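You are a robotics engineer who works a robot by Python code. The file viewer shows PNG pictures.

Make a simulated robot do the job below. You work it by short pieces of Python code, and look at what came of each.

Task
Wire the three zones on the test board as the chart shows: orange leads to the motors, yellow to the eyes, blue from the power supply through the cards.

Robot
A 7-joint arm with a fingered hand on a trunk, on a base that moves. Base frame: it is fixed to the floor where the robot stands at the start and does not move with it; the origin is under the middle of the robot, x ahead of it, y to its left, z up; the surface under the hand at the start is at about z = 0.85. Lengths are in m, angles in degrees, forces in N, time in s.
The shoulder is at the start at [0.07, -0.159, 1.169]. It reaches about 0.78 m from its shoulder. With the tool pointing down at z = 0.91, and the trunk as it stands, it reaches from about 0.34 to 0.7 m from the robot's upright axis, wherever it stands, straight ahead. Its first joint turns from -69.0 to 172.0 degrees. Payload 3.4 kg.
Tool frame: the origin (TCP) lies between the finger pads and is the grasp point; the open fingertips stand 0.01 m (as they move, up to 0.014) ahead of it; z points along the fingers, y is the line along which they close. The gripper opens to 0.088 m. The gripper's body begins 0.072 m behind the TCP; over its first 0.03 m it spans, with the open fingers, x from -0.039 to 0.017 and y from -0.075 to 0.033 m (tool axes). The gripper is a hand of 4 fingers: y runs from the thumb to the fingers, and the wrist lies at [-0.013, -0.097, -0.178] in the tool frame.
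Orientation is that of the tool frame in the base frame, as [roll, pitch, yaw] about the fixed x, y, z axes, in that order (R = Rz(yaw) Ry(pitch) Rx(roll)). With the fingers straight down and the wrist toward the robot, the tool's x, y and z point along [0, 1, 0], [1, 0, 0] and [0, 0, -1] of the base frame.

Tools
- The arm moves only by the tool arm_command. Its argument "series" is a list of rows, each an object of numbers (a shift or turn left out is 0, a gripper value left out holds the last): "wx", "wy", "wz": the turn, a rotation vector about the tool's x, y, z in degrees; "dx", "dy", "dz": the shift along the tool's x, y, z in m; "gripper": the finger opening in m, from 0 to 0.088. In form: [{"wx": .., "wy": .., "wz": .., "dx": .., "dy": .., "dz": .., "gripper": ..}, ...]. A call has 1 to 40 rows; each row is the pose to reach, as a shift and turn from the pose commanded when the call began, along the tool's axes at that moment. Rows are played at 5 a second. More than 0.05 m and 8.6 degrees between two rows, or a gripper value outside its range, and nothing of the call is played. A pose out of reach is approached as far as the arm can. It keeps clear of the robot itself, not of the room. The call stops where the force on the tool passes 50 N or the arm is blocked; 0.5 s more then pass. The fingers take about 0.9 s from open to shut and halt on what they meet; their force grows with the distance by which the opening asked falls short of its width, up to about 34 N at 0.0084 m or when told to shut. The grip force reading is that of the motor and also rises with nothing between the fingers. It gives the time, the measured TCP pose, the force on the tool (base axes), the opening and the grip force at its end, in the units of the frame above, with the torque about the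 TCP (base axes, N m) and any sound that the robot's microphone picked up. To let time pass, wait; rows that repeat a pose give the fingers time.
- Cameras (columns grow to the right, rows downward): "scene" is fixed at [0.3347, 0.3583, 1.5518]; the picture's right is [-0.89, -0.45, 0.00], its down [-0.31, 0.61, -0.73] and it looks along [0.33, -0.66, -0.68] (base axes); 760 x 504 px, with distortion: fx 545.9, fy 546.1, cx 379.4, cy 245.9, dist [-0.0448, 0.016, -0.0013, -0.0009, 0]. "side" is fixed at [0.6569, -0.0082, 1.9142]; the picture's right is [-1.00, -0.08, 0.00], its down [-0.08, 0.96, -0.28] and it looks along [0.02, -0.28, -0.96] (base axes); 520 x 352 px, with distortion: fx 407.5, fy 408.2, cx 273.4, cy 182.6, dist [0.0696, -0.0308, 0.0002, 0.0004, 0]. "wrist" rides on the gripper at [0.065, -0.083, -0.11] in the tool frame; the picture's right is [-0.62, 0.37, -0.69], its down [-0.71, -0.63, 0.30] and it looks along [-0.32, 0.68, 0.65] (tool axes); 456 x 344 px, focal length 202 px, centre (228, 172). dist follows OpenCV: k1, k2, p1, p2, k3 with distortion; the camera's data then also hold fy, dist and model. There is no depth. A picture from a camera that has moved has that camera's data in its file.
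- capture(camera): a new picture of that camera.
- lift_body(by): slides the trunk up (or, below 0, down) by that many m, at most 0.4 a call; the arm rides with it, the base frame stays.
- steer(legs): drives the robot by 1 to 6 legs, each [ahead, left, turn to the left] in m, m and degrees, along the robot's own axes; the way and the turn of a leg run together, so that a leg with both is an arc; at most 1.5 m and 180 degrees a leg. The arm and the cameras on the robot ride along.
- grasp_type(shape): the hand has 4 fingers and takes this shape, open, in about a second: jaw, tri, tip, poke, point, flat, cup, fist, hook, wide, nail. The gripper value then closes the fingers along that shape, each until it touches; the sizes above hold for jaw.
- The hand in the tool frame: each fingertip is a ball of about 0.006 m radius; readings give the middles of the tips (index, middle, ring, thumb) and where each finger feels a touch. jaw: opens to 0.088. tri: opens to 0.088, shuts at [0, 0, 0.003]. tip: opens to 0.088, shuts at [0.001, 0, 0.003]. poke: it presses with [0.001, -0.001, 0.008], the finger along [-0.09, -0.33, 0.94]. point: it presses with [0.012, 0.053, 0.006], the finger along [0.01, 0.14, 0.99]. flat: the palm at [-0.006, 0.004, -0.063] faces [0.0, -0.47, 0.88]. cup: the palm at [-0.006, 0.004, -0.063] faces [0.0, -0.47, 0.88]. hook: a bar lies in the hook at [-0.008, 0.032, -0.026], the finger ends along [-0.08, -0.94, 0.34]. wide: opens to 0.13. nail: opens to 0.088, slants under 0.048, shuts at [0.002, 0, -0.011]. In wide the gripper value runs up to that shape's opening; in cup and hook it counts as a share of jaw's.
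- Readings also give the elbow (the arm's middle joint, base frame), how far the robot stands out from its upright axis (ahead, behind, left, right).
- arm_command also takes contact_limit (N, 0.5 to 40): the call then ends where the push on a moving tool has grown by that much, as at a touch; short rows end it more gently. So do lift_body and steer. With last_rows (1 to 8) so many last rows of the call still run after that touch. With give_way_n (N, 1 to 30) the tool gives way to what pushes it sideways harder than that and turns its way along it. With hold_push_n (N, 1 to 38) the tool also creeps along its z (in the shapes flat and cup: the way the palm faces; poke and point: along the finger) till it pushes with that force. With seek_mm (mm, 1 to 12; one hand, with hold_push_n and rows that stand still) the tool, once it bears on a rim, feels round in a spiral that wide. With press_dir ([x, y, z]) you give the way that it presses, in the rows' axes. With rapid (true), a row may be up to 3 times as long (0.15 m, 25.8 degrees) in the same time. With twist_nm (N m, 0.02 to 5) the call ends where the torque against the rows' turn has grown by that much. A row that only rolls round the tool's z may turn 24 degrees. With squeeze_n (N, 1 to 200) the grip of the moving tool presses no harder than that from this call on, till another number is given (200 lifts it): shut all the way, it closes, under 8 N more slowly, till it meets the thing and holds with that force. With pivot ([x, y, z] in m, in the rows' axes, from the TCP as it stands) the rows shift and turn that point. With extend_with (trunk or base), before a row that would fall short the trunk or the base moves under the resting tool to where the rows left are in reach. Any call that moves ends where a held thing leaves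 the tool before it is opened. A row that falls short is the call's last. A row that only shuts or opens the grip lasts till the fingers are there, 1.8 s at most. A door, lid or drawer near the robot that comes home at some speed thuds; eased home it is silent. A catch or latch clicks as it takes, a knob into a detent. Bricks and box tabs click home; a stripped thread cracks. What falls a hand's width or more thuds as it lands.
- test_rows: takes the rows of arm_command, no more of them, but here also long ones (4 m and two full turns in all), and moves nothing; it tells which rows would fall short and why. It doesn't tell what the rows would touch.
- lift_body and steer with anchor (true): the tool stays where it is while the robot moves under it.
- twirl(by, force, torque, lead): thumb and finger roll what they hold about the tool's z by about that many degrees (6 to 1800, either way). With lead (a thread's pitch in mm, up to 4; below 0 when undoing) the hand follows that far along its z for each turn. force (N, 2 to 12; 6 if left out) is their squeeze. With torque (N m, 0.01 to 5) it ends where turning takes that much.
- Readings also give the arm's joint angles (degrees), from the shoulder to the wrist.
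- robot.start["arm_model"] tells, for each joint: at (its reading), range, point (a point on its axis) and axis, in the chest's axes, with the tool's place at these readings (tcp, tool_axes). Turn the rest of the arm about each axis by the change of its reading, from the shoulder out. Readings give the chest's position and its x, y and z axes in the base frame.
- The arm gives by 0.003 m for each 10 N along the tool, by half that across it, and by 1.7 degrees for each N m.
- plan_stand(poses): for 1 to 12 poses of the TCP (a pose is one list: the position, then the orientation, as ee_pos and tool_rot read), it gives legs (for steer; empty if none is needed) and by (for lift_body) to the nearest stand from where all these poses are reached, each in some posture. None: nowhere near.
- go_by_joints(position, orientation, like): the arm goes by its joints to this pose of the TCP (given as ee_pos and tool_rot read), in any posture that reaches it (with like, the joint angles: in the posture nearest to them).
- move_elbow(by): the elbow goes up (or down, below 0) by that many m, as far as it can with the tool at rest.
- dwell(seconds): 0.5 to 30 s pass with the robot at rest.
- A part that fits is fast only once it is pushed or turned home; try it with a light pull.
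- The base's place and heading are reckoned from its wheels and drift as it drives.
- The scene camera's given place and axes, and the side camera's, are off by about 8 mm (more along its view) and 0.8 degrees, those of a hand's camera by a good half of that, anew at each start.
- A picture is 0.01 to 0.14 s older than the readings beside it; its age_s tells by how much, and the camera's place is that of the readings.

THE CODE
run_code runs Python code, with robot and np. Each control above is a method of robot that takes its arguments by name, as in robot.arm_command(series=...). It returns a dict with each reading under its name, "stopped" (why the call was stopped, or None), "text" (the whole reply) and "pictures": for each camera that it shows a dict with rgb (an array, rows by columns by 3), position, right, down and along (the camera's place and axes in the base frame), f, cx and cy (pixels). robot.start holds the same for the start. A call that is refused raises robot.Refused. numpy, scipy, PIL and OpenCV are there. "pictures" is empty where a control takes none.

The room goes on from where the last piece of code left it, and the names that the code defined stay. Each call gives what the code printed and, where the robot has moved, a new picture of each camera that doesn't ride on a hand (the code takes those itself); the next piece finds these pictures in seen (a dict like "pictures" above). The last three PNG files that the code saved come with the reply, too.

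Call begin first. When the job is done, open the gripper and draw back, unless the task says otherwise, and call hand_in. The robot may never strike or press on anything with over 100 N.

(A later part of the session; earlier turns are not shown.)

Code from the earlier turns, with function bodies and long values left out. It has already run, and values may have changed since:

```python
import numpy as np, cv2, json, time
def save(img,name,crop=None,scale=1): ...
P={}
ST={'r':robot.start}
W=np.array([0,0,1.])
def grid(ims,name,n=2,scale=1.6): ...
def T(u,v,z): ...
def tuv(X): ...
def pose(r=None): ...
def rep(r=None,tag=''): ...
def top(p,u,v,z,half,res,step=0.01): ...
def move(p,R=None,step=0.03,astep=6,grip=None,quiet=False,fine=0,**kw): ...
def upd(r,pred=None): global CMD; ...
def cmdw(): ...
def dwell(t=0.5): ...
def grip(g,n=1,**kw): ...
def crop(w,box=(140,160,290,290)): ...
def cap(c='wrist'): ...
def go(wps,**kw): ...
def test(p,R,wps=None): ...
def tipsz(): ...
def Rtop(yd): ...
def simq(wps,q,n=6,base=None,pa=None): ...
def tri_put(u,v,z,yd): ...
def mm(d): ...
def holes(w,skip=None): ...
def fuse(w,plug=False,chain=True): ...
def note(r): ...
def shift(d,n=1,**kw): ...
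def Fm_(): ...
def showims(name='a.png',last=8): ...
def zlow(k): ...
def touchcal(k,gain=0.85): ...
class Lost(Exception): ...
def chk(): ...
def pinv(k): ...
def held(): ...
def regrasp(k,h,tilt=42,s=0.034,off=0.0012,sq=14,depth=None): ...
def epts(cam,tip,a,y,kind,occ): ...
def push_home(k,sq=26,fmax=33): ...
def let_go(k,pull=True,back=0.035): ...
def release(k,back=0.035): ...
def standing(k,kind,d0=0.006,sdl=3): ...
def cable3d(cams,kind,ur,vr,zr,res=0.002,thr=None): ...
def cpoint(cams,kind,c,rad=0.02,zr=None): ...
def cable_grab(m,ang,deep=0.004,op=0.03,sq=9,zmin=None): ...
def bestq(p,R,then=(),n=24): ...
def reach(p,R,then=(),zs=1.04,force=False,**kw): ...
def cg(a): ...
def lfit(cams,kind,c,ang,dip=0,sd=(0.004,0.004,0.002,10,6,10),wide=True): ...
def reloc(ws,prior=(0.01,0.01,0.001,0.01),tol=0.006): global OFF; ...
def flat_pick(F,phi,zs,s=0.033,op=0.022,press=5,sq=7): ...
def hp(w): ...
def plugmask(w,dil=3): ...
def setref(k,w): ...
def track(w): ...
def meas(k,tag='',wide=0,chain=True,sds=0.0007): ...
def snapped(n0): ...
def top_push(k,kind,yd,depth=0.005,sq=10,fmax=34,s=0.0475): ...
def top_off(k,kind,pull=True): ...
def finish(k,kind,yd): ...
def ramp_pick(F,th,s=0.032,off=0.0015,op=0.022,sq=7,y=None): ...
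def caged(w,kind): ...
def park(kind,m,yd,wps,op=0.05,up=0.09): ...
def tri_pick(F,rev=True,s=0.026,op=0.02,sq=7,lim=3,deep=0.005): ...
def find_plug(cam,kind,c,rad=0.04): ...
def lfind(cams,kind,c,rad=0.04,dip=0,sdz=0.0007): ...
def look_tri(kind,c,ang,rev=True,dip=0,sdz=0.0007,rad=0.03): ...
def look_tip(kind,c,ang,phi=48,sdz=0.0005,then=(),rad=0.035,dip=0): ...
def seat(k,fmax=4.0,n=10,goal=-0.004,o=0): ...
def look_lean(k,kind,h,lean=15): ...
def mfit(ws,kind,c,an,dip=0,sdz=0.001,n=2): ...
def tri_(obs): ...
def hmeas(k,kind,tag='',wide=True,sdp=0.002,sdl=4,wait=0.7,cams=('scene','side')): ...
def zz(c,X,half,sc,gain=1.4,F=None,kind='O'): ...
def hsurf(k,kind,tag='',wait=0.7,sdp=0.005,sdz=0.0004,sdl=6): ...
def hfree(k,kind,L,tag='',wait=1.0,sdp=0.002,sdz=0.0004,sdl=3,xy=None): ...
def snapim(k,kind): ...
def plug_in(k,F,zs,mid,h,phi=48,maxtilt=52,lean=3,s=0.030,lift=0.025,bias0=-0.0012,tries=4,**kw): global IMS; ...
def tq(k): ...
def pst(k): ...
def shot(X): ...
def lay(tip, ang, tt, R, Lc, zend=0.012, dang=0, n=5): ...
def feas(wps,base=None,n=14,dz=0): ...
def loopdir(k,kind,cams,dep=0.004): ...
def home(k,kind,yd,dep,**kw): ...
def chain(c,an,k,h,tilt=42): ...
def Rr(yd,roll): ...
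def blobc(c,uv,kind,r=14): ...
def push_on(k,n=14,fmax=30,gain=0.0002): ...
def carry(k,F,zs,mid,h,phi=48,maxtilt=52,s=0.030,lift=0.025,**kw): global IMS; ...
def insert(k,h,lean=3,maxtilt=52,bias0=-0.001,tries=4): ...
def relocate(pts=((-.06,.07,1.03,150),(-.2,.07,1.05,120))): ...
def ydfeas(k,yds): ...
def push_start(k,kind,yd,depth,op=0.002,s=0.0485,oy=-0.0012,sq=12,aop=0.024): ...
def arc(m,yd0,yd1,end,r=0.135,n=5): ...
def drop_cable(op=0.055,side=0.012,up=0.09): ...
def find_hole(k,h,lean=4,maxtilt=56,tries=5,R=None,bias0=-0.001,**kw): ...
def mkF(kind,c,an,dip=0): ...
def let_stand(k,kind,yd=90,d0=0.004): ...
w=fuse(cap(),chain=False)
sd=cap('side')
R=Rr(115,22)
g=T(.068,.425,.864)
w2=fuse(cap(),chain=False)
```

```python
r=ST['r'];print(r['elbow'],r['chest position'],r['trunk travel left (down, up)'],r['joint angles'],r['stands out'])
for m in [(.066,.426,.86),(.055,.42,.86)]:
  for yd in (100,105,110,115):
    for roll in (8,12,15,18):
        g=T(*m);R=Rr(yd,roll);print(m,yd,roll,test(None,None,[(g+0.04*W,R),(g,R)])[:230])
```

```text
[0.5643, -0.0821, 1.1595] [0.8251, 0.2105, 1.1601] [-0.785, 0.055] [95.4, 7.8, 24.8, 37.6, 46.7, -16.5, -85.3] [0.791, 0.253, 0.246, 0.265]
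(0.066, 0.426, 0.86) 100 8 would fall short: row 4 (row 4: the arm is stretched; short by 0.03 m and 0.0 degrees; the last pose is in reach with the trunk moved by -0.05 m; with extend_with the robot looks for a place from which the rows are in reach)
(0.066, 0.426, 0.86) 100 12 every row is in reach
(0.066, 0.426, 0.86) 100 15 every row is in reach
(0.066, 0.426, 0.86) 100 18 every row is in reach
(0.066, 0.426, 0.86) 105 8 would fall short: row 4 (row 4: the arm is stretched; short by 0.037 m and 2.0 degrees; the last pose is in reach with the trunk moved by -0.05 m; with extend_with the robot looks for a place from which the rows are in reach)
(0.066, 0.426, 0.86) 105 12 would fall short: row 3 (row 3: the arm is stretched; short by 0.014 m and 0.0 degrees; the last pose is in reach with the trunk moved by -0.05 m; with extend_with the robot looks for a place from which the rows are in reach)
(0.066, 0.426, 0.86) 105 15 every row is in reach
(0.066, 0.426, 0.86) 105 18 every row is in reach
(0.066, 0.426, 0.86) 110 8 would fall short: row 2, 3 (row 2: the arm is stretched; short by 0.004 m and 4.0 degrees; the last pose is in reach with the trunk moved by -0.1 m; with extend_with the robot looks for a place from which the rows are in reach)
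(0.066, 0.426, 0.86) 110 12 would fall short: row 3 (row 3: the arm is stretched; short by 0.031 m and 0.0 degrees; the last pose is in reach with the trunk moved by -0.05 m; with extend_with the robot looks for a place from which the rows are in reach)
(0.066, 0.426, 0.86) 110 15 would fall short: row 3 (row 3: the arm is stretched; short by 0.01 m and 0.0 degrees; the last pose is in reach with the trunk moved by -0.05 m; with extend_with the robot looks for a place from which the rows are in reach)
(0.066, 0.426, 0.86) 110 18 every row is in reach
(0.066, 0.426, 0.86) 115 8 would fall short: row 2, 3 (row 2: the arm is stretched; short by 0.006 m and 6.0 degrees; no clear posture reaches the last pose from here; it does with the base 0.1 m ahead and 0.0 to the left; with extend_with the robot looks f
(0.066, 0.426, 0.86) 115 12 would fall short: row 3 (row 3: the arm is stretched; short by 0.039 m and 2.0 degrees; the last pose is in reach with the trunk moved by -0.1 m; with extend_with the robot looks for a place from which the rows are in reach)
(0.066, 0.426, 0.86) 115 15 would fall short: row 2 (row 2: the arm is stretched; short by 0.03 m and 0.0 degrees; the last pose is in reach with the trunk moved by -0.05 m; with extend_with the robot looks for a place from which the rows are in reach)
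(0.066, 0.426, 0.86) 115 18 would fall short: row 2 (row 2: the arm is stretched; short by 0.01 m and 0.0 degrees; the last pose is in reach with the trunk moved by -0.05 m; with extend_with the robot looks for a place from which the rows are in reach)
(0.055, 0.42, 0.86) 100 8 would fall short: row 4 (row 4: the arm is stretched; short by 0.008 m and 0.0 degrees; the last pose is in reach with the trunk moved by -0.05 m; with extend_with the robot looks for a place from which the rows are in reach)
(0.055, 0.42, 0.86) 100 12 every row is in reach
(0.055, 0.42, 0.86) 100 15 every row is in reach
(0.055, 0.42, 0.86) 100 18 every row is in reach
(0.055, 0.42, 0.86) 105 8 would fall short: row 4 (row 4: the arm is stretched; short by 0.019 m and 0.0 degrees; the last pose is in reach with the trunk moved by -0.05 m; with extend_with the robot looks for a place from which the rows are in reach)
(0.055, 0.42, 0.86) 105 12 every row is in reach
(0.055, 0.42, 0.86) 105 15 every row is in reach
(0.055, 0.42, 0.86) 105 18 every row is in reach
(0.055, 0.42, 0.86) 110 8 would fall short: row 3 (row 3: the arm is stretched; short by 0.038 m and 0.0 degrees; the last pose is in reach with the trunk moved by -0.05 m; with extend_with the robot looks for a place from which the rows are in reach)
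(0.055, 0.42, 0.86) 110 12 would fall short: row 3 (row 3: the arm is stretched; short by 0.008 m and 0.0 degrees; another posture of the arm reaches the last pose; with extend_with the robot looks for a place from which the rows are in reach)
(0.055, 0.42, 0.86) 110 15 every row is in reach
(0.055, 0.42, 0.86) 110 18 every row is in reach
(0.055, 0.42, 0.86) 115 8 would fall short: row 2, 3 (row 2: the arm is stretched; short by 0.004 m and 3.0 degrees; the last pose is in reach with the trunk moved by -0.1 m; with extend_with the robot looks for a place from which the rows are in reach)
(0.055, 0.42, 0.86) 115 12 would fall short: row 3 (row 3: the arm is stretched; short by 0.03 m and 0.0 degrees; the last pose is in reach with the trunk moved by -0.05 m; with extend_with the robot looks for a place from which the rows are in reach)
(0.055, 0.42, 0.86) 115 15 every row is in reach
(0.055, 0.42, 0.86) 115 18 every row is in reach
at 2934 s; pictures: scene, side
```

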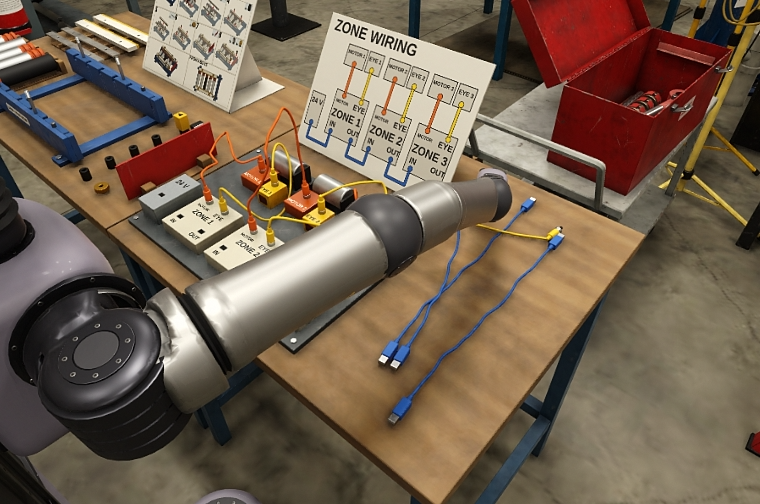

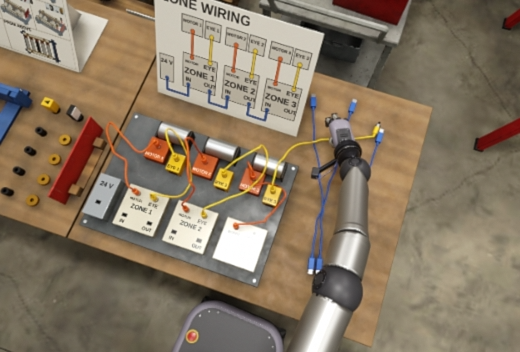

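```python
R=Rr(106,14);m=T(.057,.421,.8645);g=m-0.0055*W-0.003*R[:,2]+0.002*R[:,0]
go([(g+0.03*W,R)],quiet=True,grip=0.021);dwell(0.5);w3=fuse(cap(),chain=False)
for u in (.05,.057,.065):
    G,S=cable3d([w,w2,w3],'Y',(u-.001,u+.001),(.39,.46),(.853,.89),0.001);j=S.argmax();print(np.round(G[j],4),round(S[j],2))
r=move(g+0.001*W,R,step=0.005,contact_limit=2.0);w4=cap();print(tuv(pose()[0]),[tuv(t) for t in tipsz()])
grid([crop(w3,(100,100,320,300)),crop(w4,(100,100,320,300))],'a.png',2,3)
```

```text
[0.049 0.42  0.863] 0.8
[0.056 0.422 0.863] 0.79
[0.064 0.435 0.853] 0.45
e 2.8mm 0.2deg t 2938.0 uvz [0.0547 0.4193 0.8656] Fuvw [-0.6  0.3  0.9] w 0.0189 gf 0.0 q [ 90  -4   1  29  45 -15 -54]   {'touch': [None, None, None, [0.0037, -0.02, 0.0103]]}
[0.0547 0.4193 0.8656] [array([ 0.7631, -0.3106,  0.866 ]), array([ 0.7402, -0.2856,  0.8584])]
at 2938 s; pictures: scene, side, a.png
```

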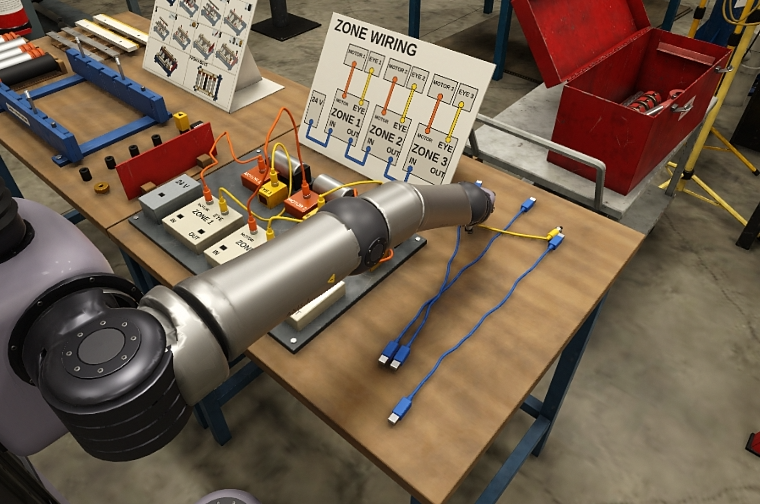

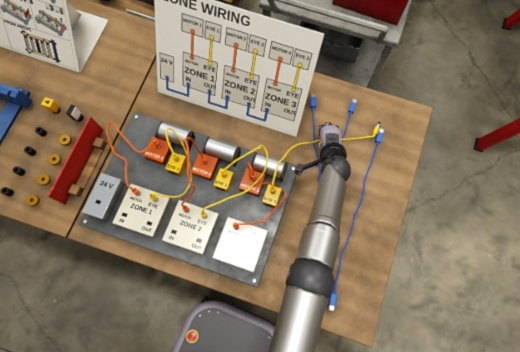

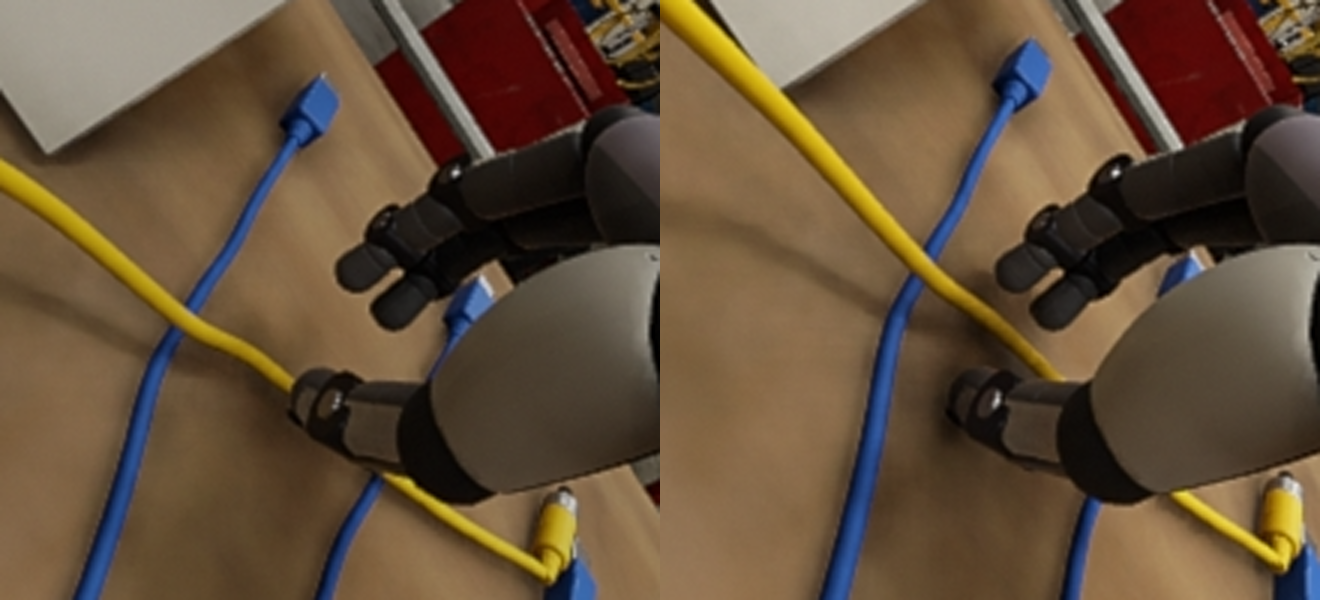

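```python
pd=[float(t) for t in R.T@-W]
r=upd(robot.arm_command(series=[dict(gripper=g_) for g_ in (.017,.014,.011,.011,.011)],hold_push_n=2,press_dir=pd));print(tuv(pose()[0]),r['gripper_width'],r['contact_force'])
r=upd(robot.arm_command(series=[dict(gripper=.011)]*4,hold_push_n=2.5,press_dir=pd));print(tuv(pose()[0]),r['gripper_width'],r['contact_force'],[t[2] for t in tipsz()])
r=grip(0.0,2,squeeze_n=9);rep(r);w5=cap()
r=shift(0.03*W,4);dwell(0.5);rep();w6=cap()
grid([crop(w5,(100,100,320,300)),crop(w6,(100,100,320,300))],'a.png',2,3)
```

```text
[0.0551 0.4193 0.8634] 0.0107 [-0.1, 1.1, 3.8]
[0.0552 0.4206 0.8644] 0.0107 [0.4, -1.7, 2.2] [np.float64(0.8642), np.float64(0.8598)]
 t 2942.3 uvz [0.0561 0.4195 0.8631] Fuvw [-0.5  0.2  2.5] w 0.0001 gf 8.9 q [ 89  -4   1  29  45 -15 -54]   {'mean force': [-0.01, 0.12, 2.62]}
 t 2945.4 uvz [0.0544 0.4194 0.8938] Fuvw [-0.   1.1 -0.5] w 0.0001 gf 9.0 q [ 96  -4   2  36  45 -14 -55]   {'mean force': [-0.08, 0.2, -0.26]}
at 2946 s; pictures: scene, side, a.png
```

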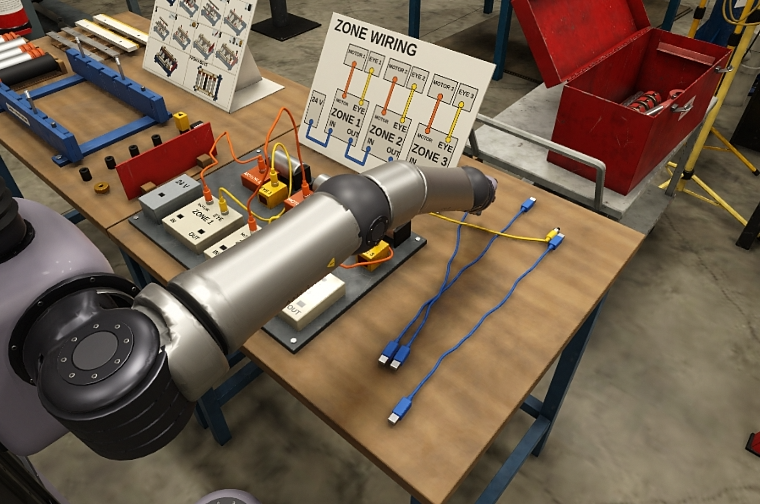

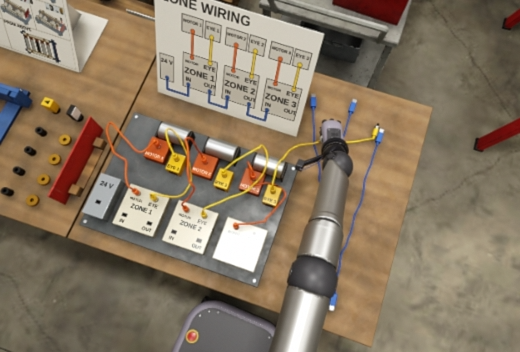

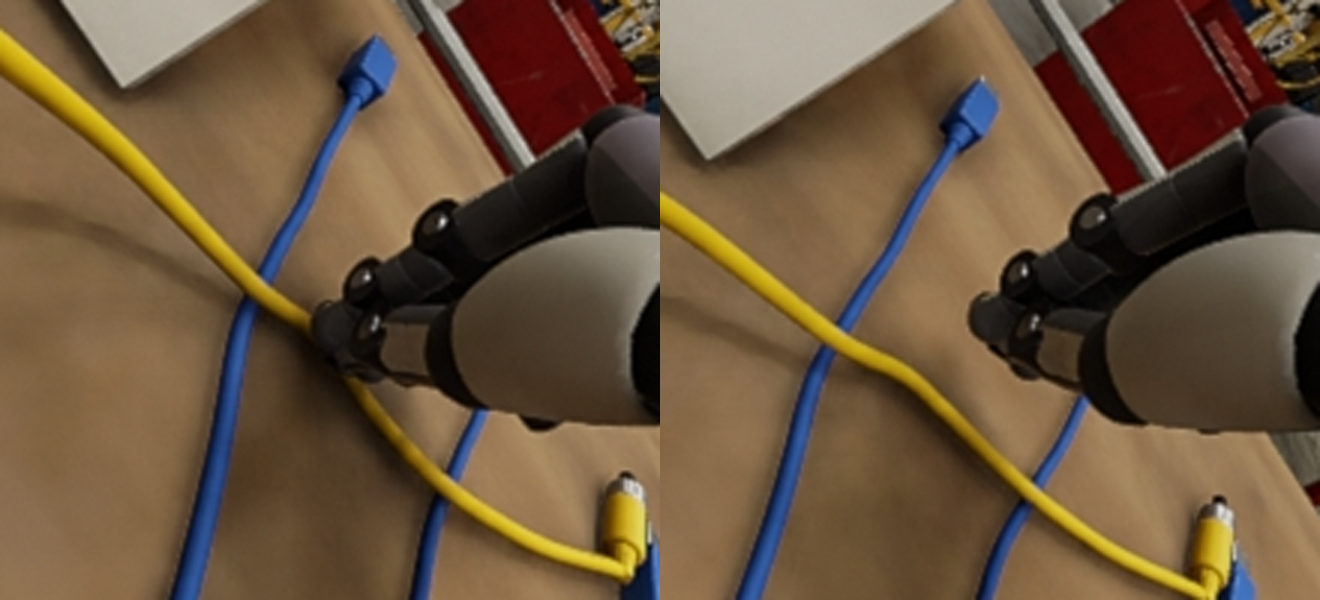

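```python
w6=fuse(w6,chain=False);sd=cap('side')
for u in (-.02,-.01,0,.01,.02,.03,.04,.05):
    G,S=cable3d([w6,sd],'Y',(u-.001,u+.001),(.34,.46),(.853,.92),0.001);j=S.argmax();print(np.round(G[j],4),round(S[j],2))
    G,S=cable3d([w,w2,w6],'Y',(u-.001,u+.001),(.34,.46),(.853,.92),0.001);j=S.argmax();print('     ',np.round(G[j],4),round(S[j],2))
save(top(sd,.02,.40,.87,.08,.0002,0.02),'a.png')
for yd in (105,115):
    for roll in (0,5,10,14):
        g=T(.012,.392,.868);R=Rr(yd,roll);print(yd,roll,test(None,None,[(g+0.04*W,R),(g,R)])[:230])
```

```text
[-0.021  0.349  0.903] 0.92
      [-0.019  0.345  0.909] 1.05
[-0.011  0.365  0.892] 0.91
      [-0.01   0.356  0.903] 1.06
[0.    0.377 0.884] 0.87
      [-0.001  0.37   0.893] 0.94
[0.009 0.387 0.875] 0.84
      [0.009 0.374 0.892] 0.88
[0.021 0.393 0.873] 0.78
      [0.02  0.381 0.888] 0.87
[0.029 0.394 0.876] 0.62
      [0.029 0.39  0.881] 0.92
[0.04  0.408 0.866] 0.96
      [0.039 0.401 0.875] 0.88
[0.049 0.409 0.871] 0.32
      [0.05  0.407 0.875] 0.7
105 0 every row is in reach
105 5 every row is in reach
105 10 every row is in reach
105 14 every row is in reach
115 0 would fall short: row 4 (row 4: the arm is stretched; short by 0.03 m and 0.0 degrees; the last pose is in reach with the trunk moved by -0.05 m; with extend_with the robot looks for a place from which the rows are in reach)
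115 5 every row is in reach
115 10 every row is in reach
115 14 every row is in reach
at 2950 s; pictures: scene, side, a.png
```

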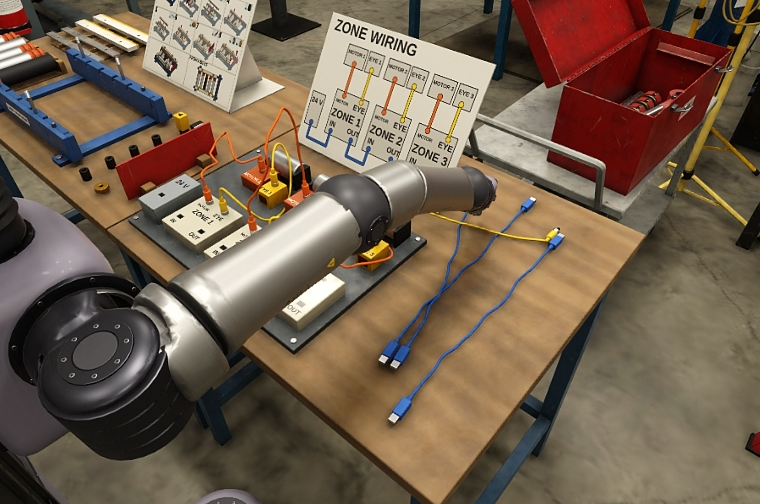

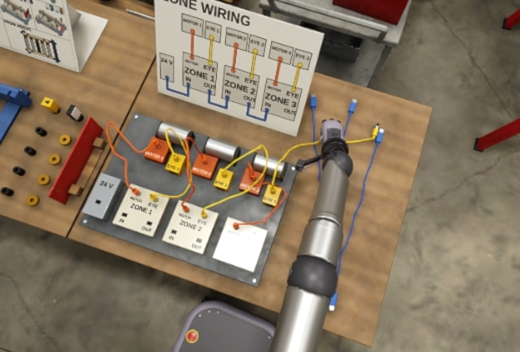

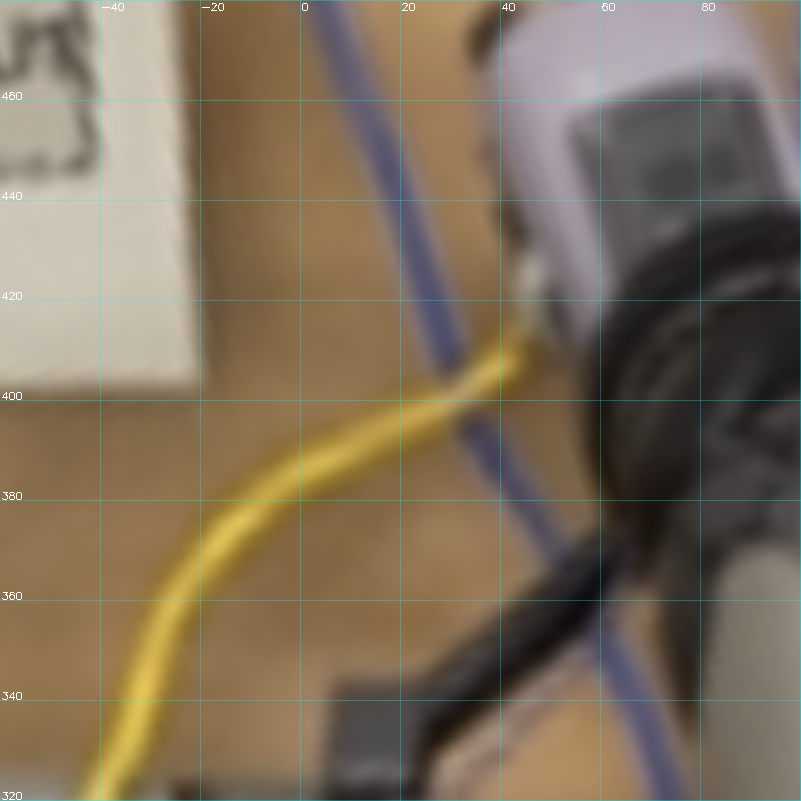

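```python
R=Rr(112,5);m=T(.015,.390,.874);g=m-0.009*W+0.002*R[:,0]
p,R0=cmdw();go([(p+0.025*W,R0),(g+0.045*W,R)],quiet=True,grip=0.03);dwell(0.5);w3=cap()
r=move(g,R,step=0.005,contact_limit=2.0);w4=cap();print(tuv(pose()[0]))
if not r['stopped']:
    r=grip(0.0,2,squeeze_n=9);rep(r);r=shift(0.025*W,4);dwell(0.5);rep()
w5=cap()
grid([crop(x,(100,100,320,300)) for x in (w3,w4,w5)],'a.png',3,2.2)
```

```text
e 3.1mm 0.1deg t 2955.7 uvz [0.0153 0.3883 0.867 ] Fuvw [-0.2  0.6 -0.2] w 0.0264 gf 0.0 q [ 94 -10  -6  34  40 -24 -45]   {}
[0.0153 0.3883 0.867 ]
 t 2957.5 uvz [0.0153 0.3882 0.8669] Fuvw [-0.5  1.1 -0.6] w 0.0 gf 9.2 q [ 94 -10  -6  34  40 -24 -45]   {'mean force': [0.06, 0.1, 0.06]}
 t 2959.4 uvz [0.0137 0.391  0.8909] Fuvw [-0.7 -0.  -0.1] w 0.0 gf 9.2 q [ 98 -11  -6  37  40 -25 -44]   {'mean force': [-0.19, -0.25, -0.26]}
at 2959 s; pictures: scene, side, a.png
```

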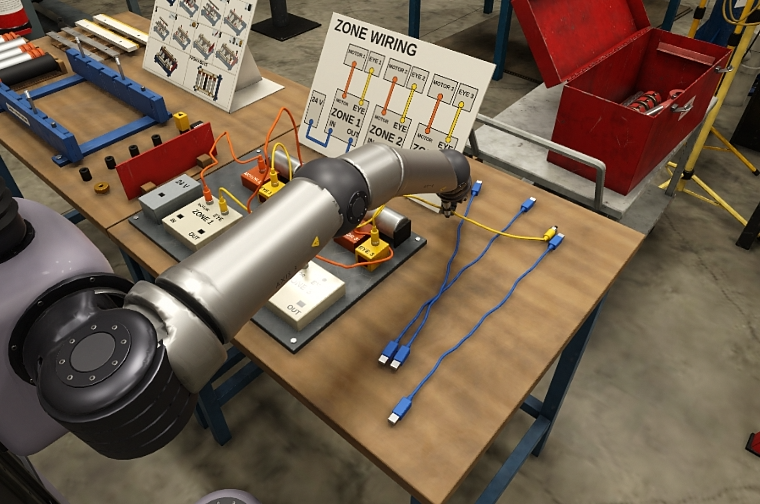

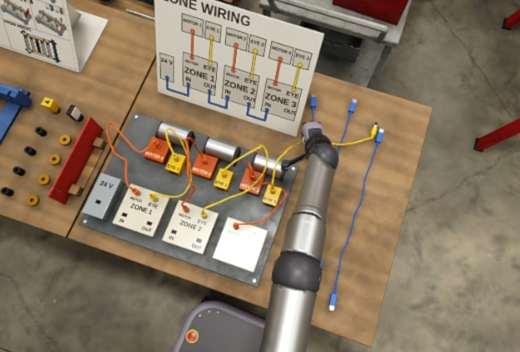

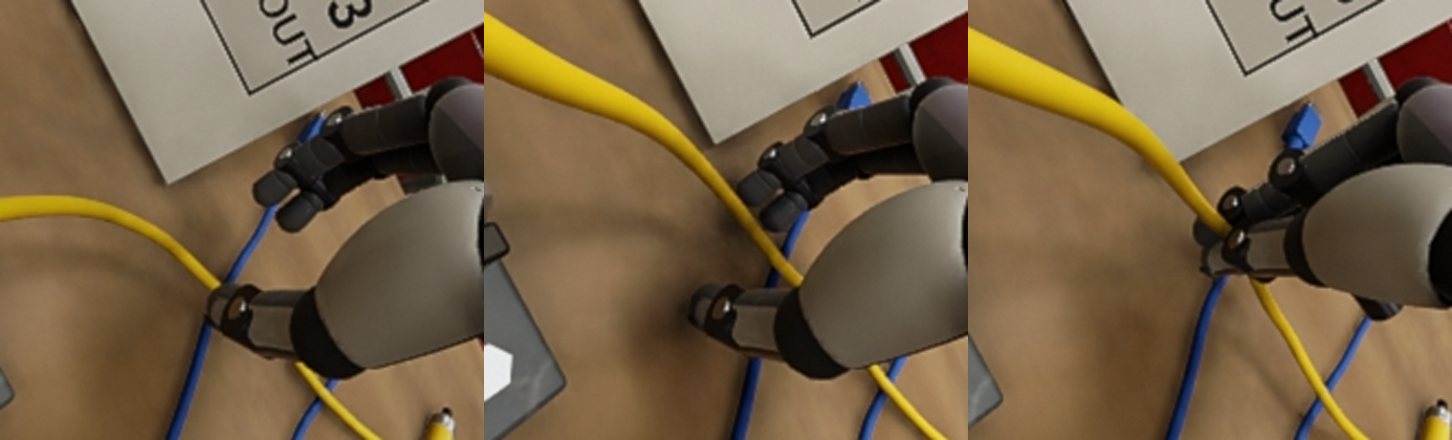

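```python
wps=[(T(.04,.39,.96),Rr(112,5)),(T(.07,.37,1.05),Rr(112,8)),(T(.075,.33,1.11),Rr(110,10)),(T(.075,.30,1.135),Rr(110,10))]
go(wps,step=0.015,contact_limit=4);dwell(1);w=cap();s=cap('scene');save(w['rgb'],'a.png',None,1.6);save(s['rgb'],'b.png',(300,100,660,400),3)
```

```text
t 2969.1 uvz [0.073  0.344  1.0872] Fuvw [-1.3 -1.3 -1.5] w 0.0 gf 9.0 q [137  -3   0  72  42 -26 -53] STOP: stopped in row 16: the force on the tool changed by as much as was asked; the commanded pose now lies on the row's line, as far along as the tool got {'stopped in row 16': "the force on the tool changed by as much as was asked; the commanded pose now lies on the row's line, as far along as the tool got"}
at 2970 s; pictures: scene, side, a.png, b.png
```

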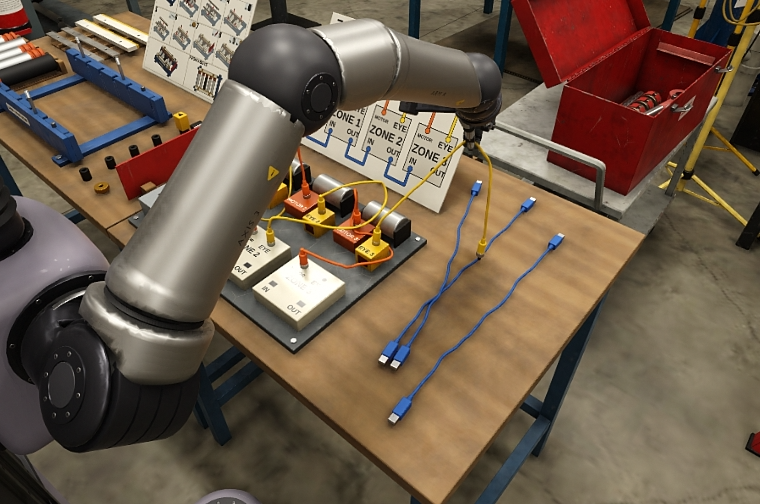

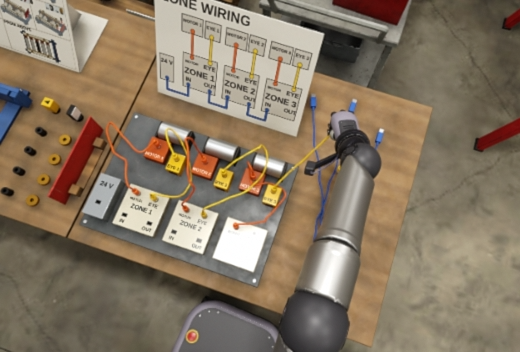

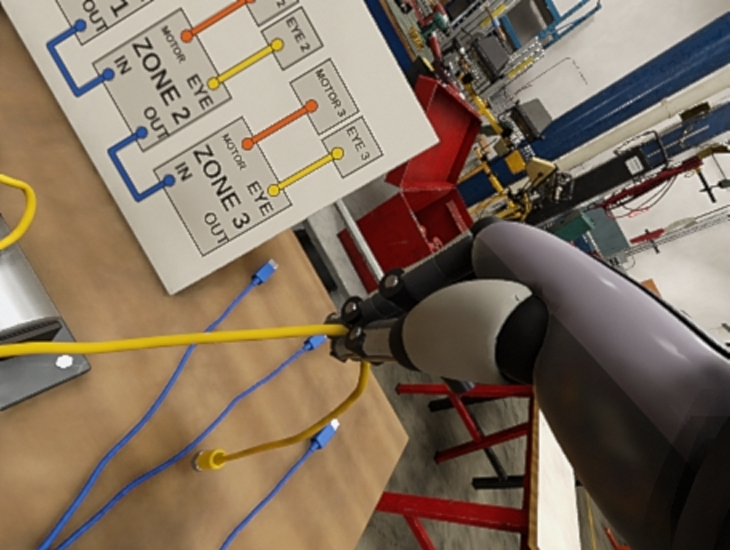

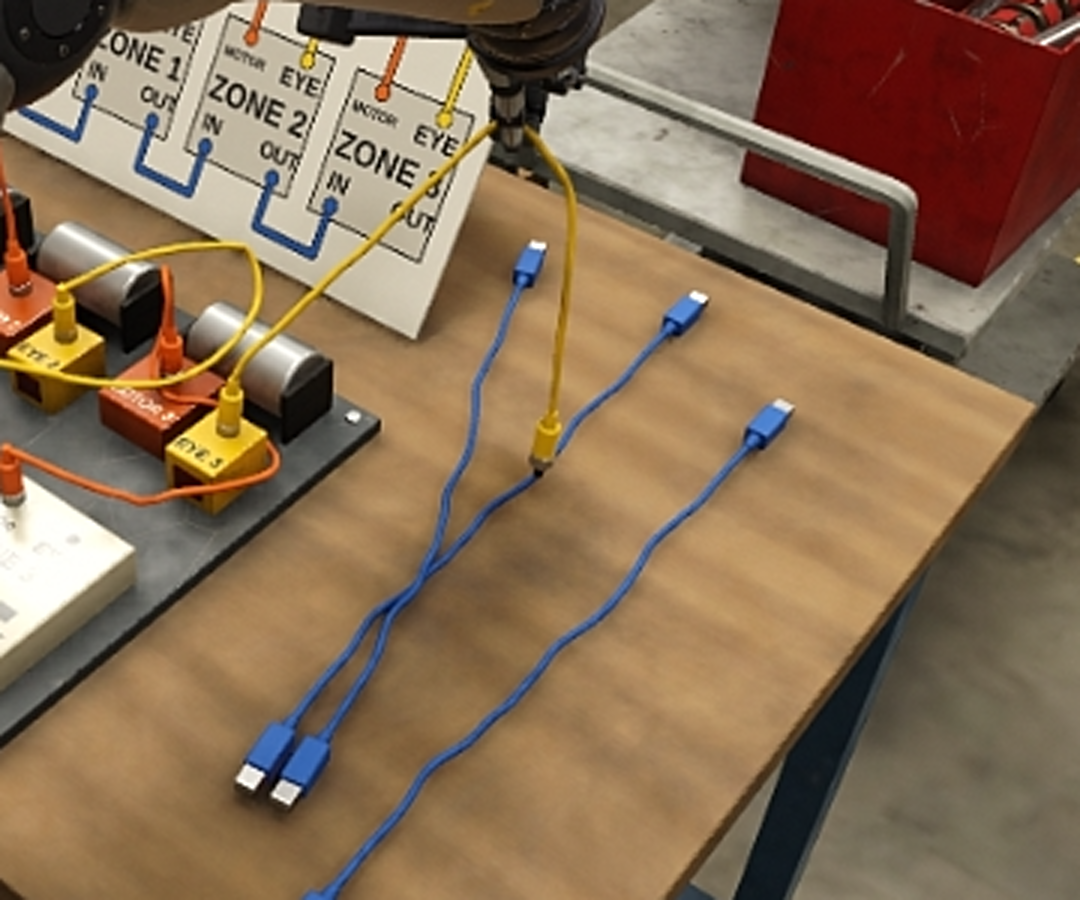

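```python
wps=[(T(.06,.31,1.10),Rr(108,8)),(T(.05,.27,1.118),Rr(105,5)),(T(.045,.20,1.12),Rr(95,3)),(T(.043,.15,1.108),Rr(85,0))]
go(wps,step=0.015,contact_limit=4);dwell(2);w=cap();s=cap('scene');sd=cap('side');save(w['rgb'],'a.png',None,1.6);save(s['rgb'],'b.png',(250,100,610,400),3)
```

```text
t 2983.0 uvz [0.0412 0.1477 1.1102] Fuvw [-0.6  0.4 -0.8] w 0.0 gf 9.0 q [170   7  22 119 -53 -28  62]   {}
at 2985 s; pictures: scene, side, a.png, b.png
```

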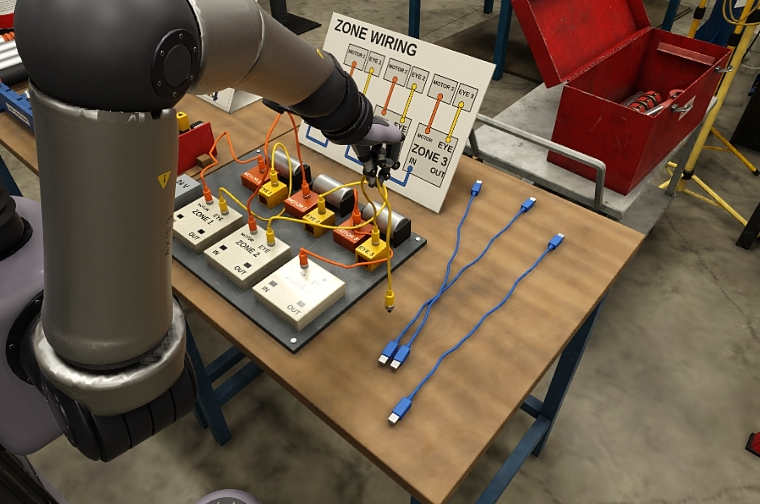

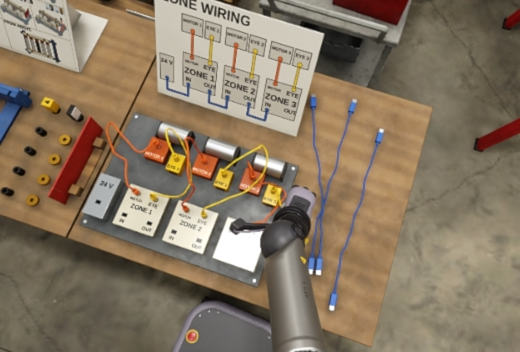

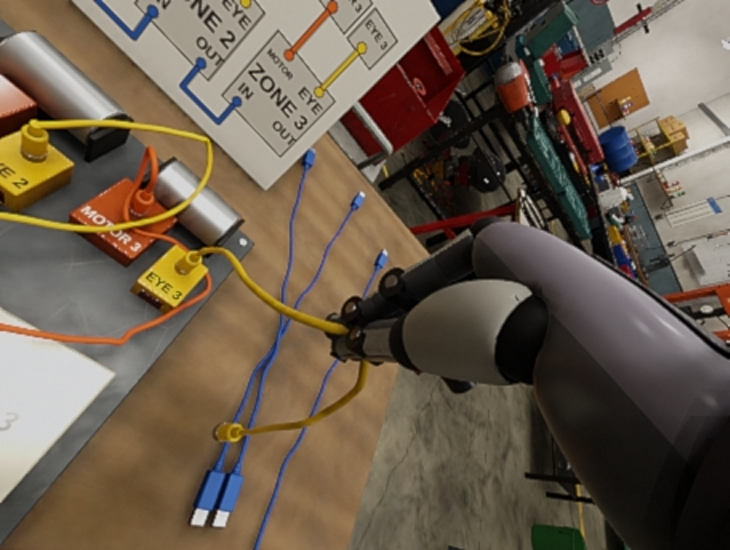

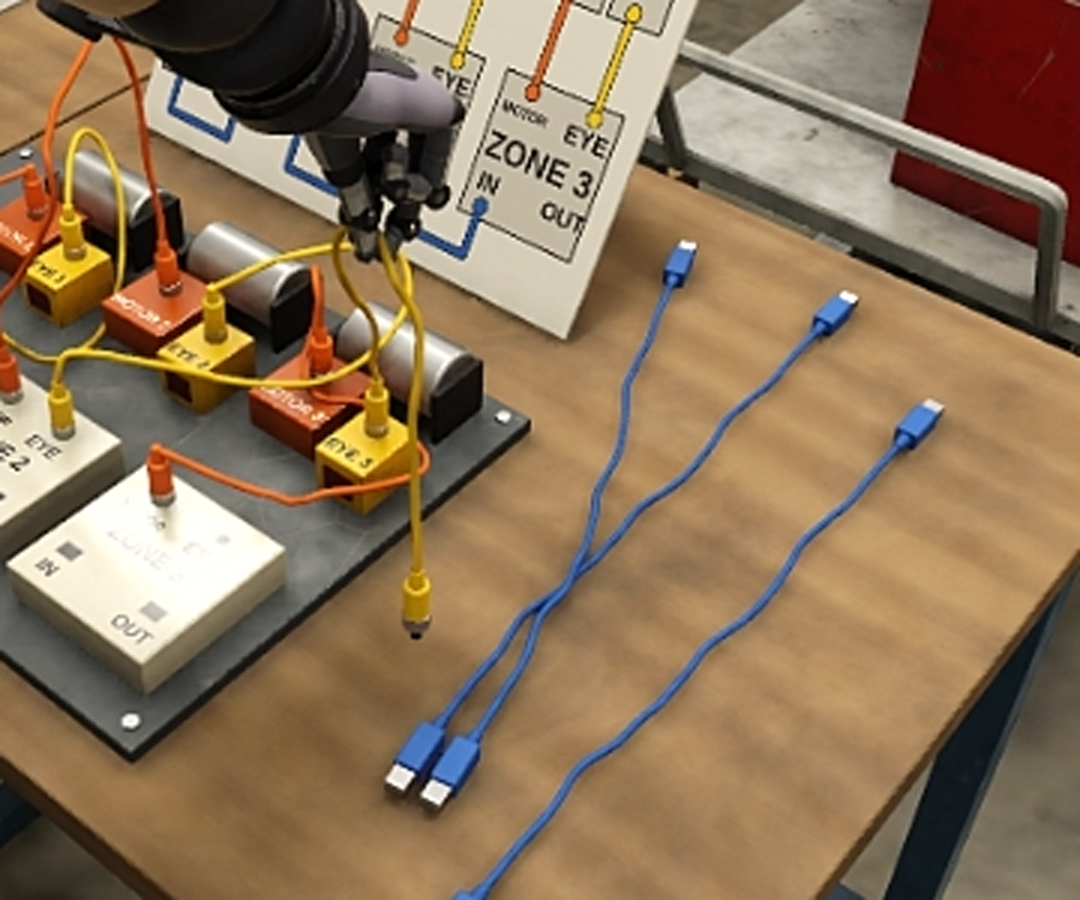

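```python
X=tri_([(s,(388.7,311.3)),(w,(137,270))]);print(X)
X=X[0] if isinstance(X,tuple) else X
p,R=pose();print(tuv(X),mm(X-p));tt=R.T@(X-p);print(tt)
```

```text
[ 0.5838 -0.1587  0.8926]
[0.0907 0.1254 0.8926] [  49.6  -22.3 -217.7]
[-0.0506 -0.0167  0.2179]
at 2985 s; pictures: none, as the robot has not moved
```

```python
R=Rtop(85);wps=lay(T(.06,.055,.8515),-88,tt,R,0.178,zend=0.05)
for a,b in wps: print(tuv(a),'%.3f'%np.linalg.norm(a-(P['E3']+0.04*W)))
print(test(None,None,wps))
go(wps[:1],step=0.015,contact_limit=4);dwell(1.5);s0=cap('scene')
go(wps[1:5],step=0.012,contact_limit=4);dwell(0.5);s1=cap('scene');w=cap()
grid([x['rgb'][160:400,260:500] for x in(s0,s1)],'a.png',2,3);save(w['rgb'],'b.png',None,1.6)
```

```text
[0.011  0.0761 1.0814] 0.211
[0.011  0.0761 1.0674] 0.202
[0.0189 0.1283 1.0541] 0.159
[0.0269 0.1756 1.0285] 0.117
[0.035  0.2172 0.9942] 0.085
[0.0435 0.2518 0.9518] 0.077
[0.0522 0.2773 0.9015] 0.102
every row is in reach
 t 2990.1 uvz [0.0119 0.08   1.0828] Fuvw [ 0.3  2.1 -3.3] w 0.0 gf 8.7 q [169  16  36 133 -76 -38  91] STOP: stopped in row 6: the force on the tool changed by as much as was asked; the commanded pose now lies on the row's line, as far along as the tool got {'stopped in row 6': "the force on the tool changed by as much as was asked; the commanded pose now lies on the row's line, as far along as the tool got"}
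 t 2999.8 uvz [0.0365 0.2175 0.9949] Fuvw [0.4 0.9 0. ] w 0.0 gf 9.0 q [139  14  30 107 -96 -34  91]   {}
at 3000 s; pictures: scene, side, a.png, b.png
```

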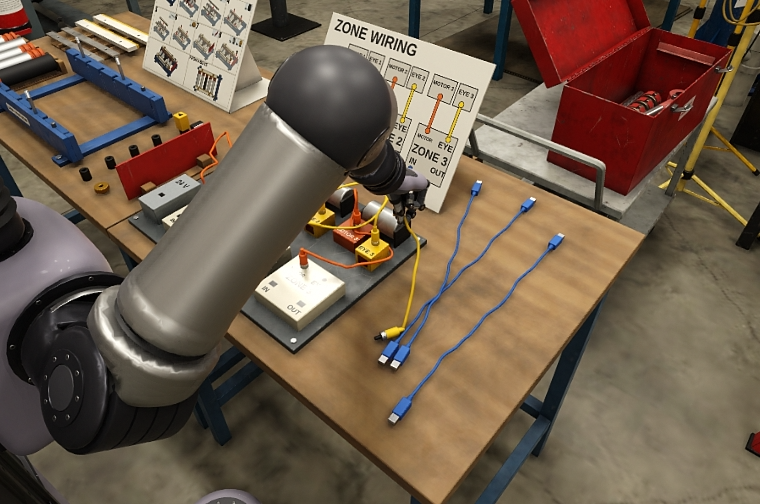

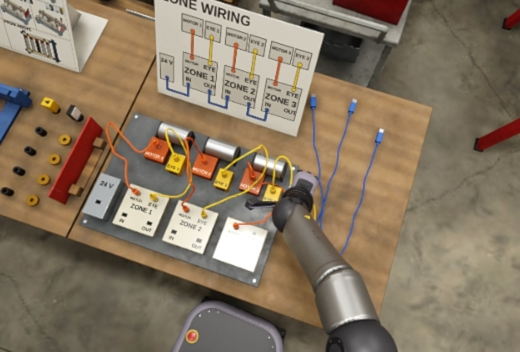

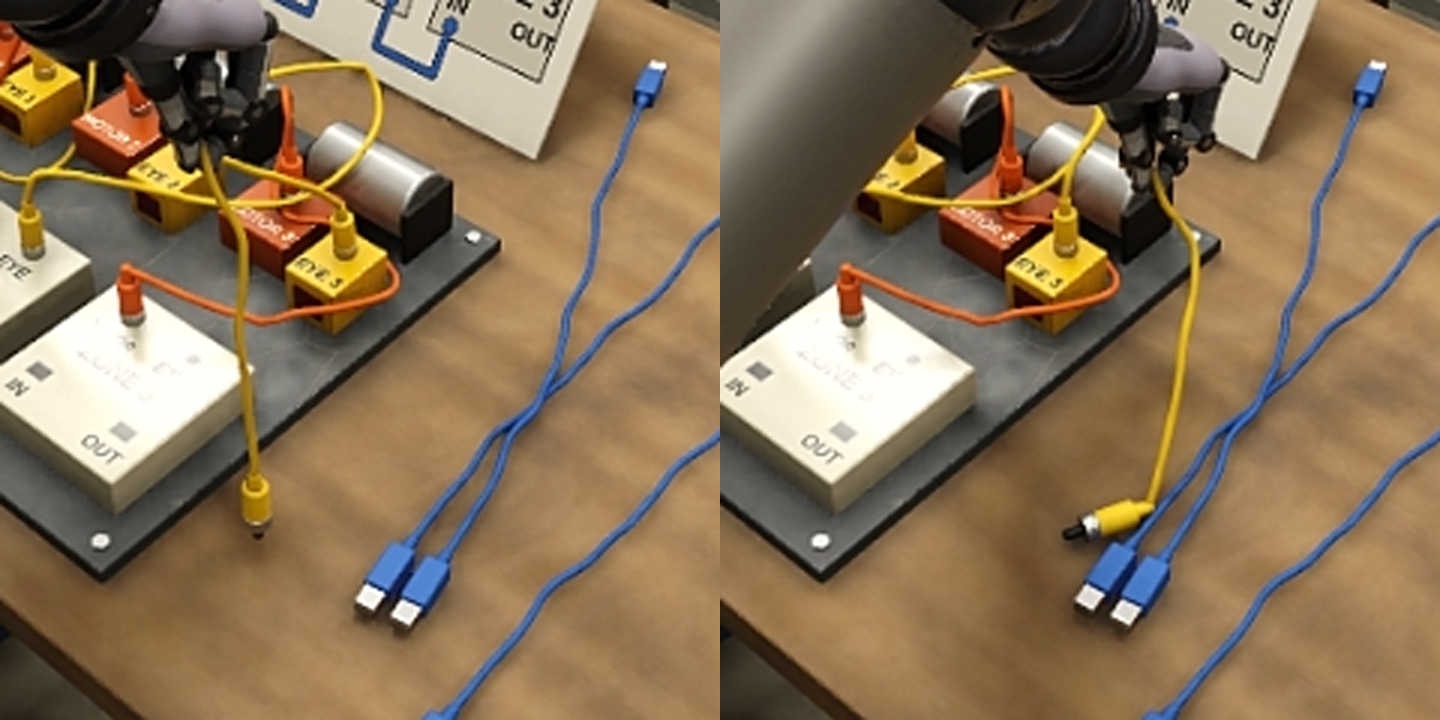

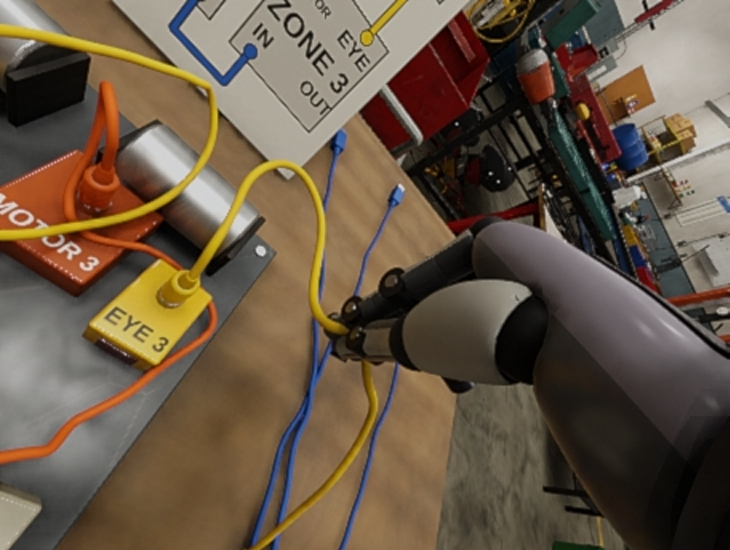

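```python
ims=[]
for wp in [(T(.015,.215,1.012),Rtop(80)),(T(-.005,.21,1.022),Rtop(75)),(T(-.01,.225,1.015),Rtop(70))]:
    t=test(None,None,[wp]);print(t)
    if not t.startswith('every'): break
    go([wp],step=0.008,contact_limit=4);dwell(0.5);ims.append(cap('scene')['rgb'][200:400,290:470])
grid(ims,'a.png',3,2.7);w=cap();save(w['rgb'],'b.png',None,1.6)
```

```text
every row is in reach
 t 3001.9 uvz [0.0159 0.2151 1.0123] Fuvw [-0.4 -0.4  0.3] w 0.0 gf 8.8 q [140  11  33 106 -90 -39  94]   {}
every row is in reach
 t 3003.9 uvz [-0.0061  0.2112  1.0241] Fuvw [0.7 0.8 0.5] w 0.0 gf 8.4 q [141   7  36 104 -86 -44  98]   {}
every row is in reach
 t 3006.0 uvz [-0.0101  0.2248  1.016 ] Fuvw [ 0.3 -1.   0.3] w 0.0 gf 8.6 q [138   4  36  98 -83 -46  99]   {}
at 3007 s; pictures: scene, side, a.png, b.png
```

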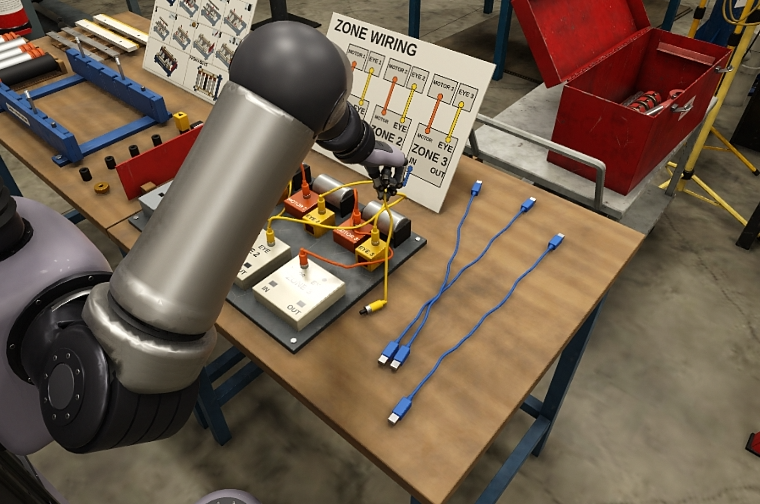

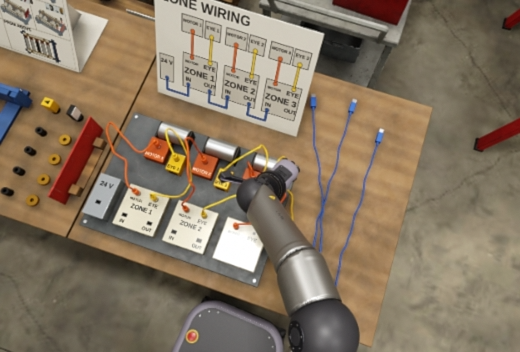

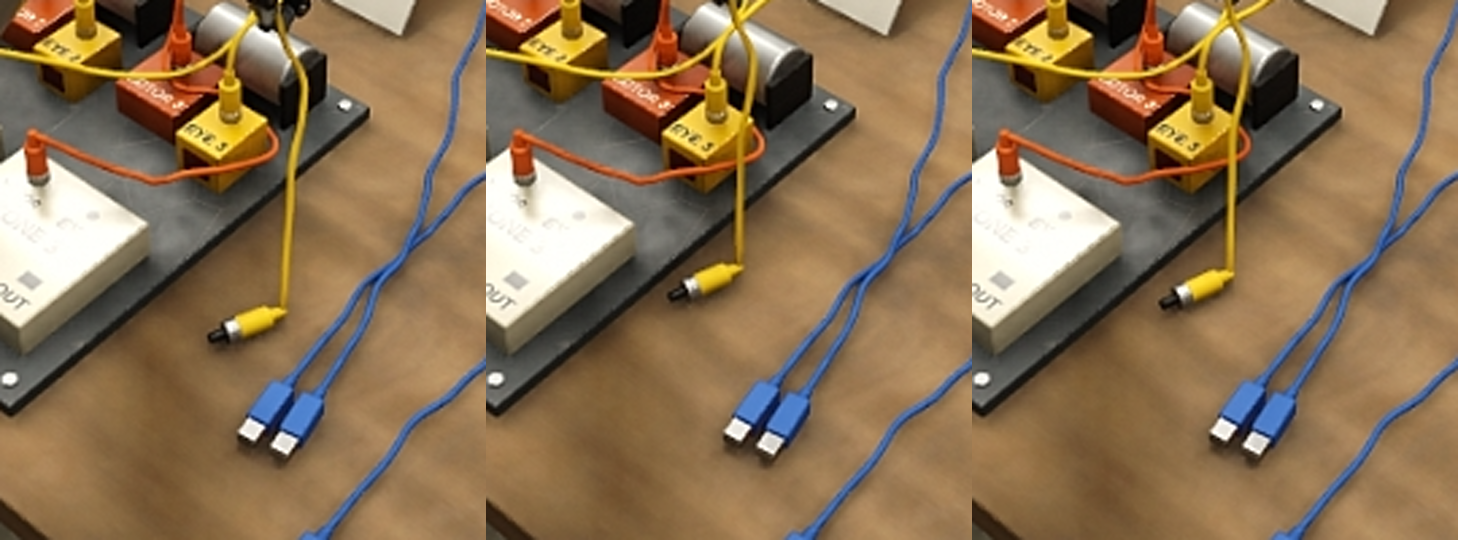

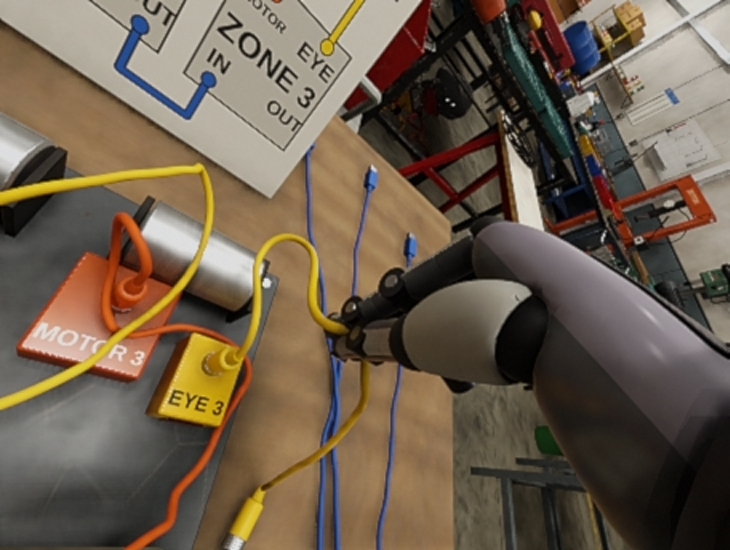

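```python
wps=[(T(.02,.272,.978),Rtop(80)),(T(.045,.307,.925),Rtop(85)),(T(.055,.318,.895),Rtop(85))]
print(test(None,None,wps));go(wps,step=0.012,contact_limit=3);s0=cap('scene');drop_cable();s1=cap('scene');w=cap()
grid([x['rgb'][160:400,290:530] for x in(s0,s1)],'a.png',2,3);save(w['rgb'],'b.png',None,1.6)
```

```text
every row is in reach
 t 3013.8 uvz [0.0533 0.3168 0.8958] Fuvw [ 0.4  0.6 -0.5] w 0.0 gf 9.0 q [112   8  29  75 -92 -28  78]   {}
at 3019 s; pictures: scene, side, a.png, b.png
```

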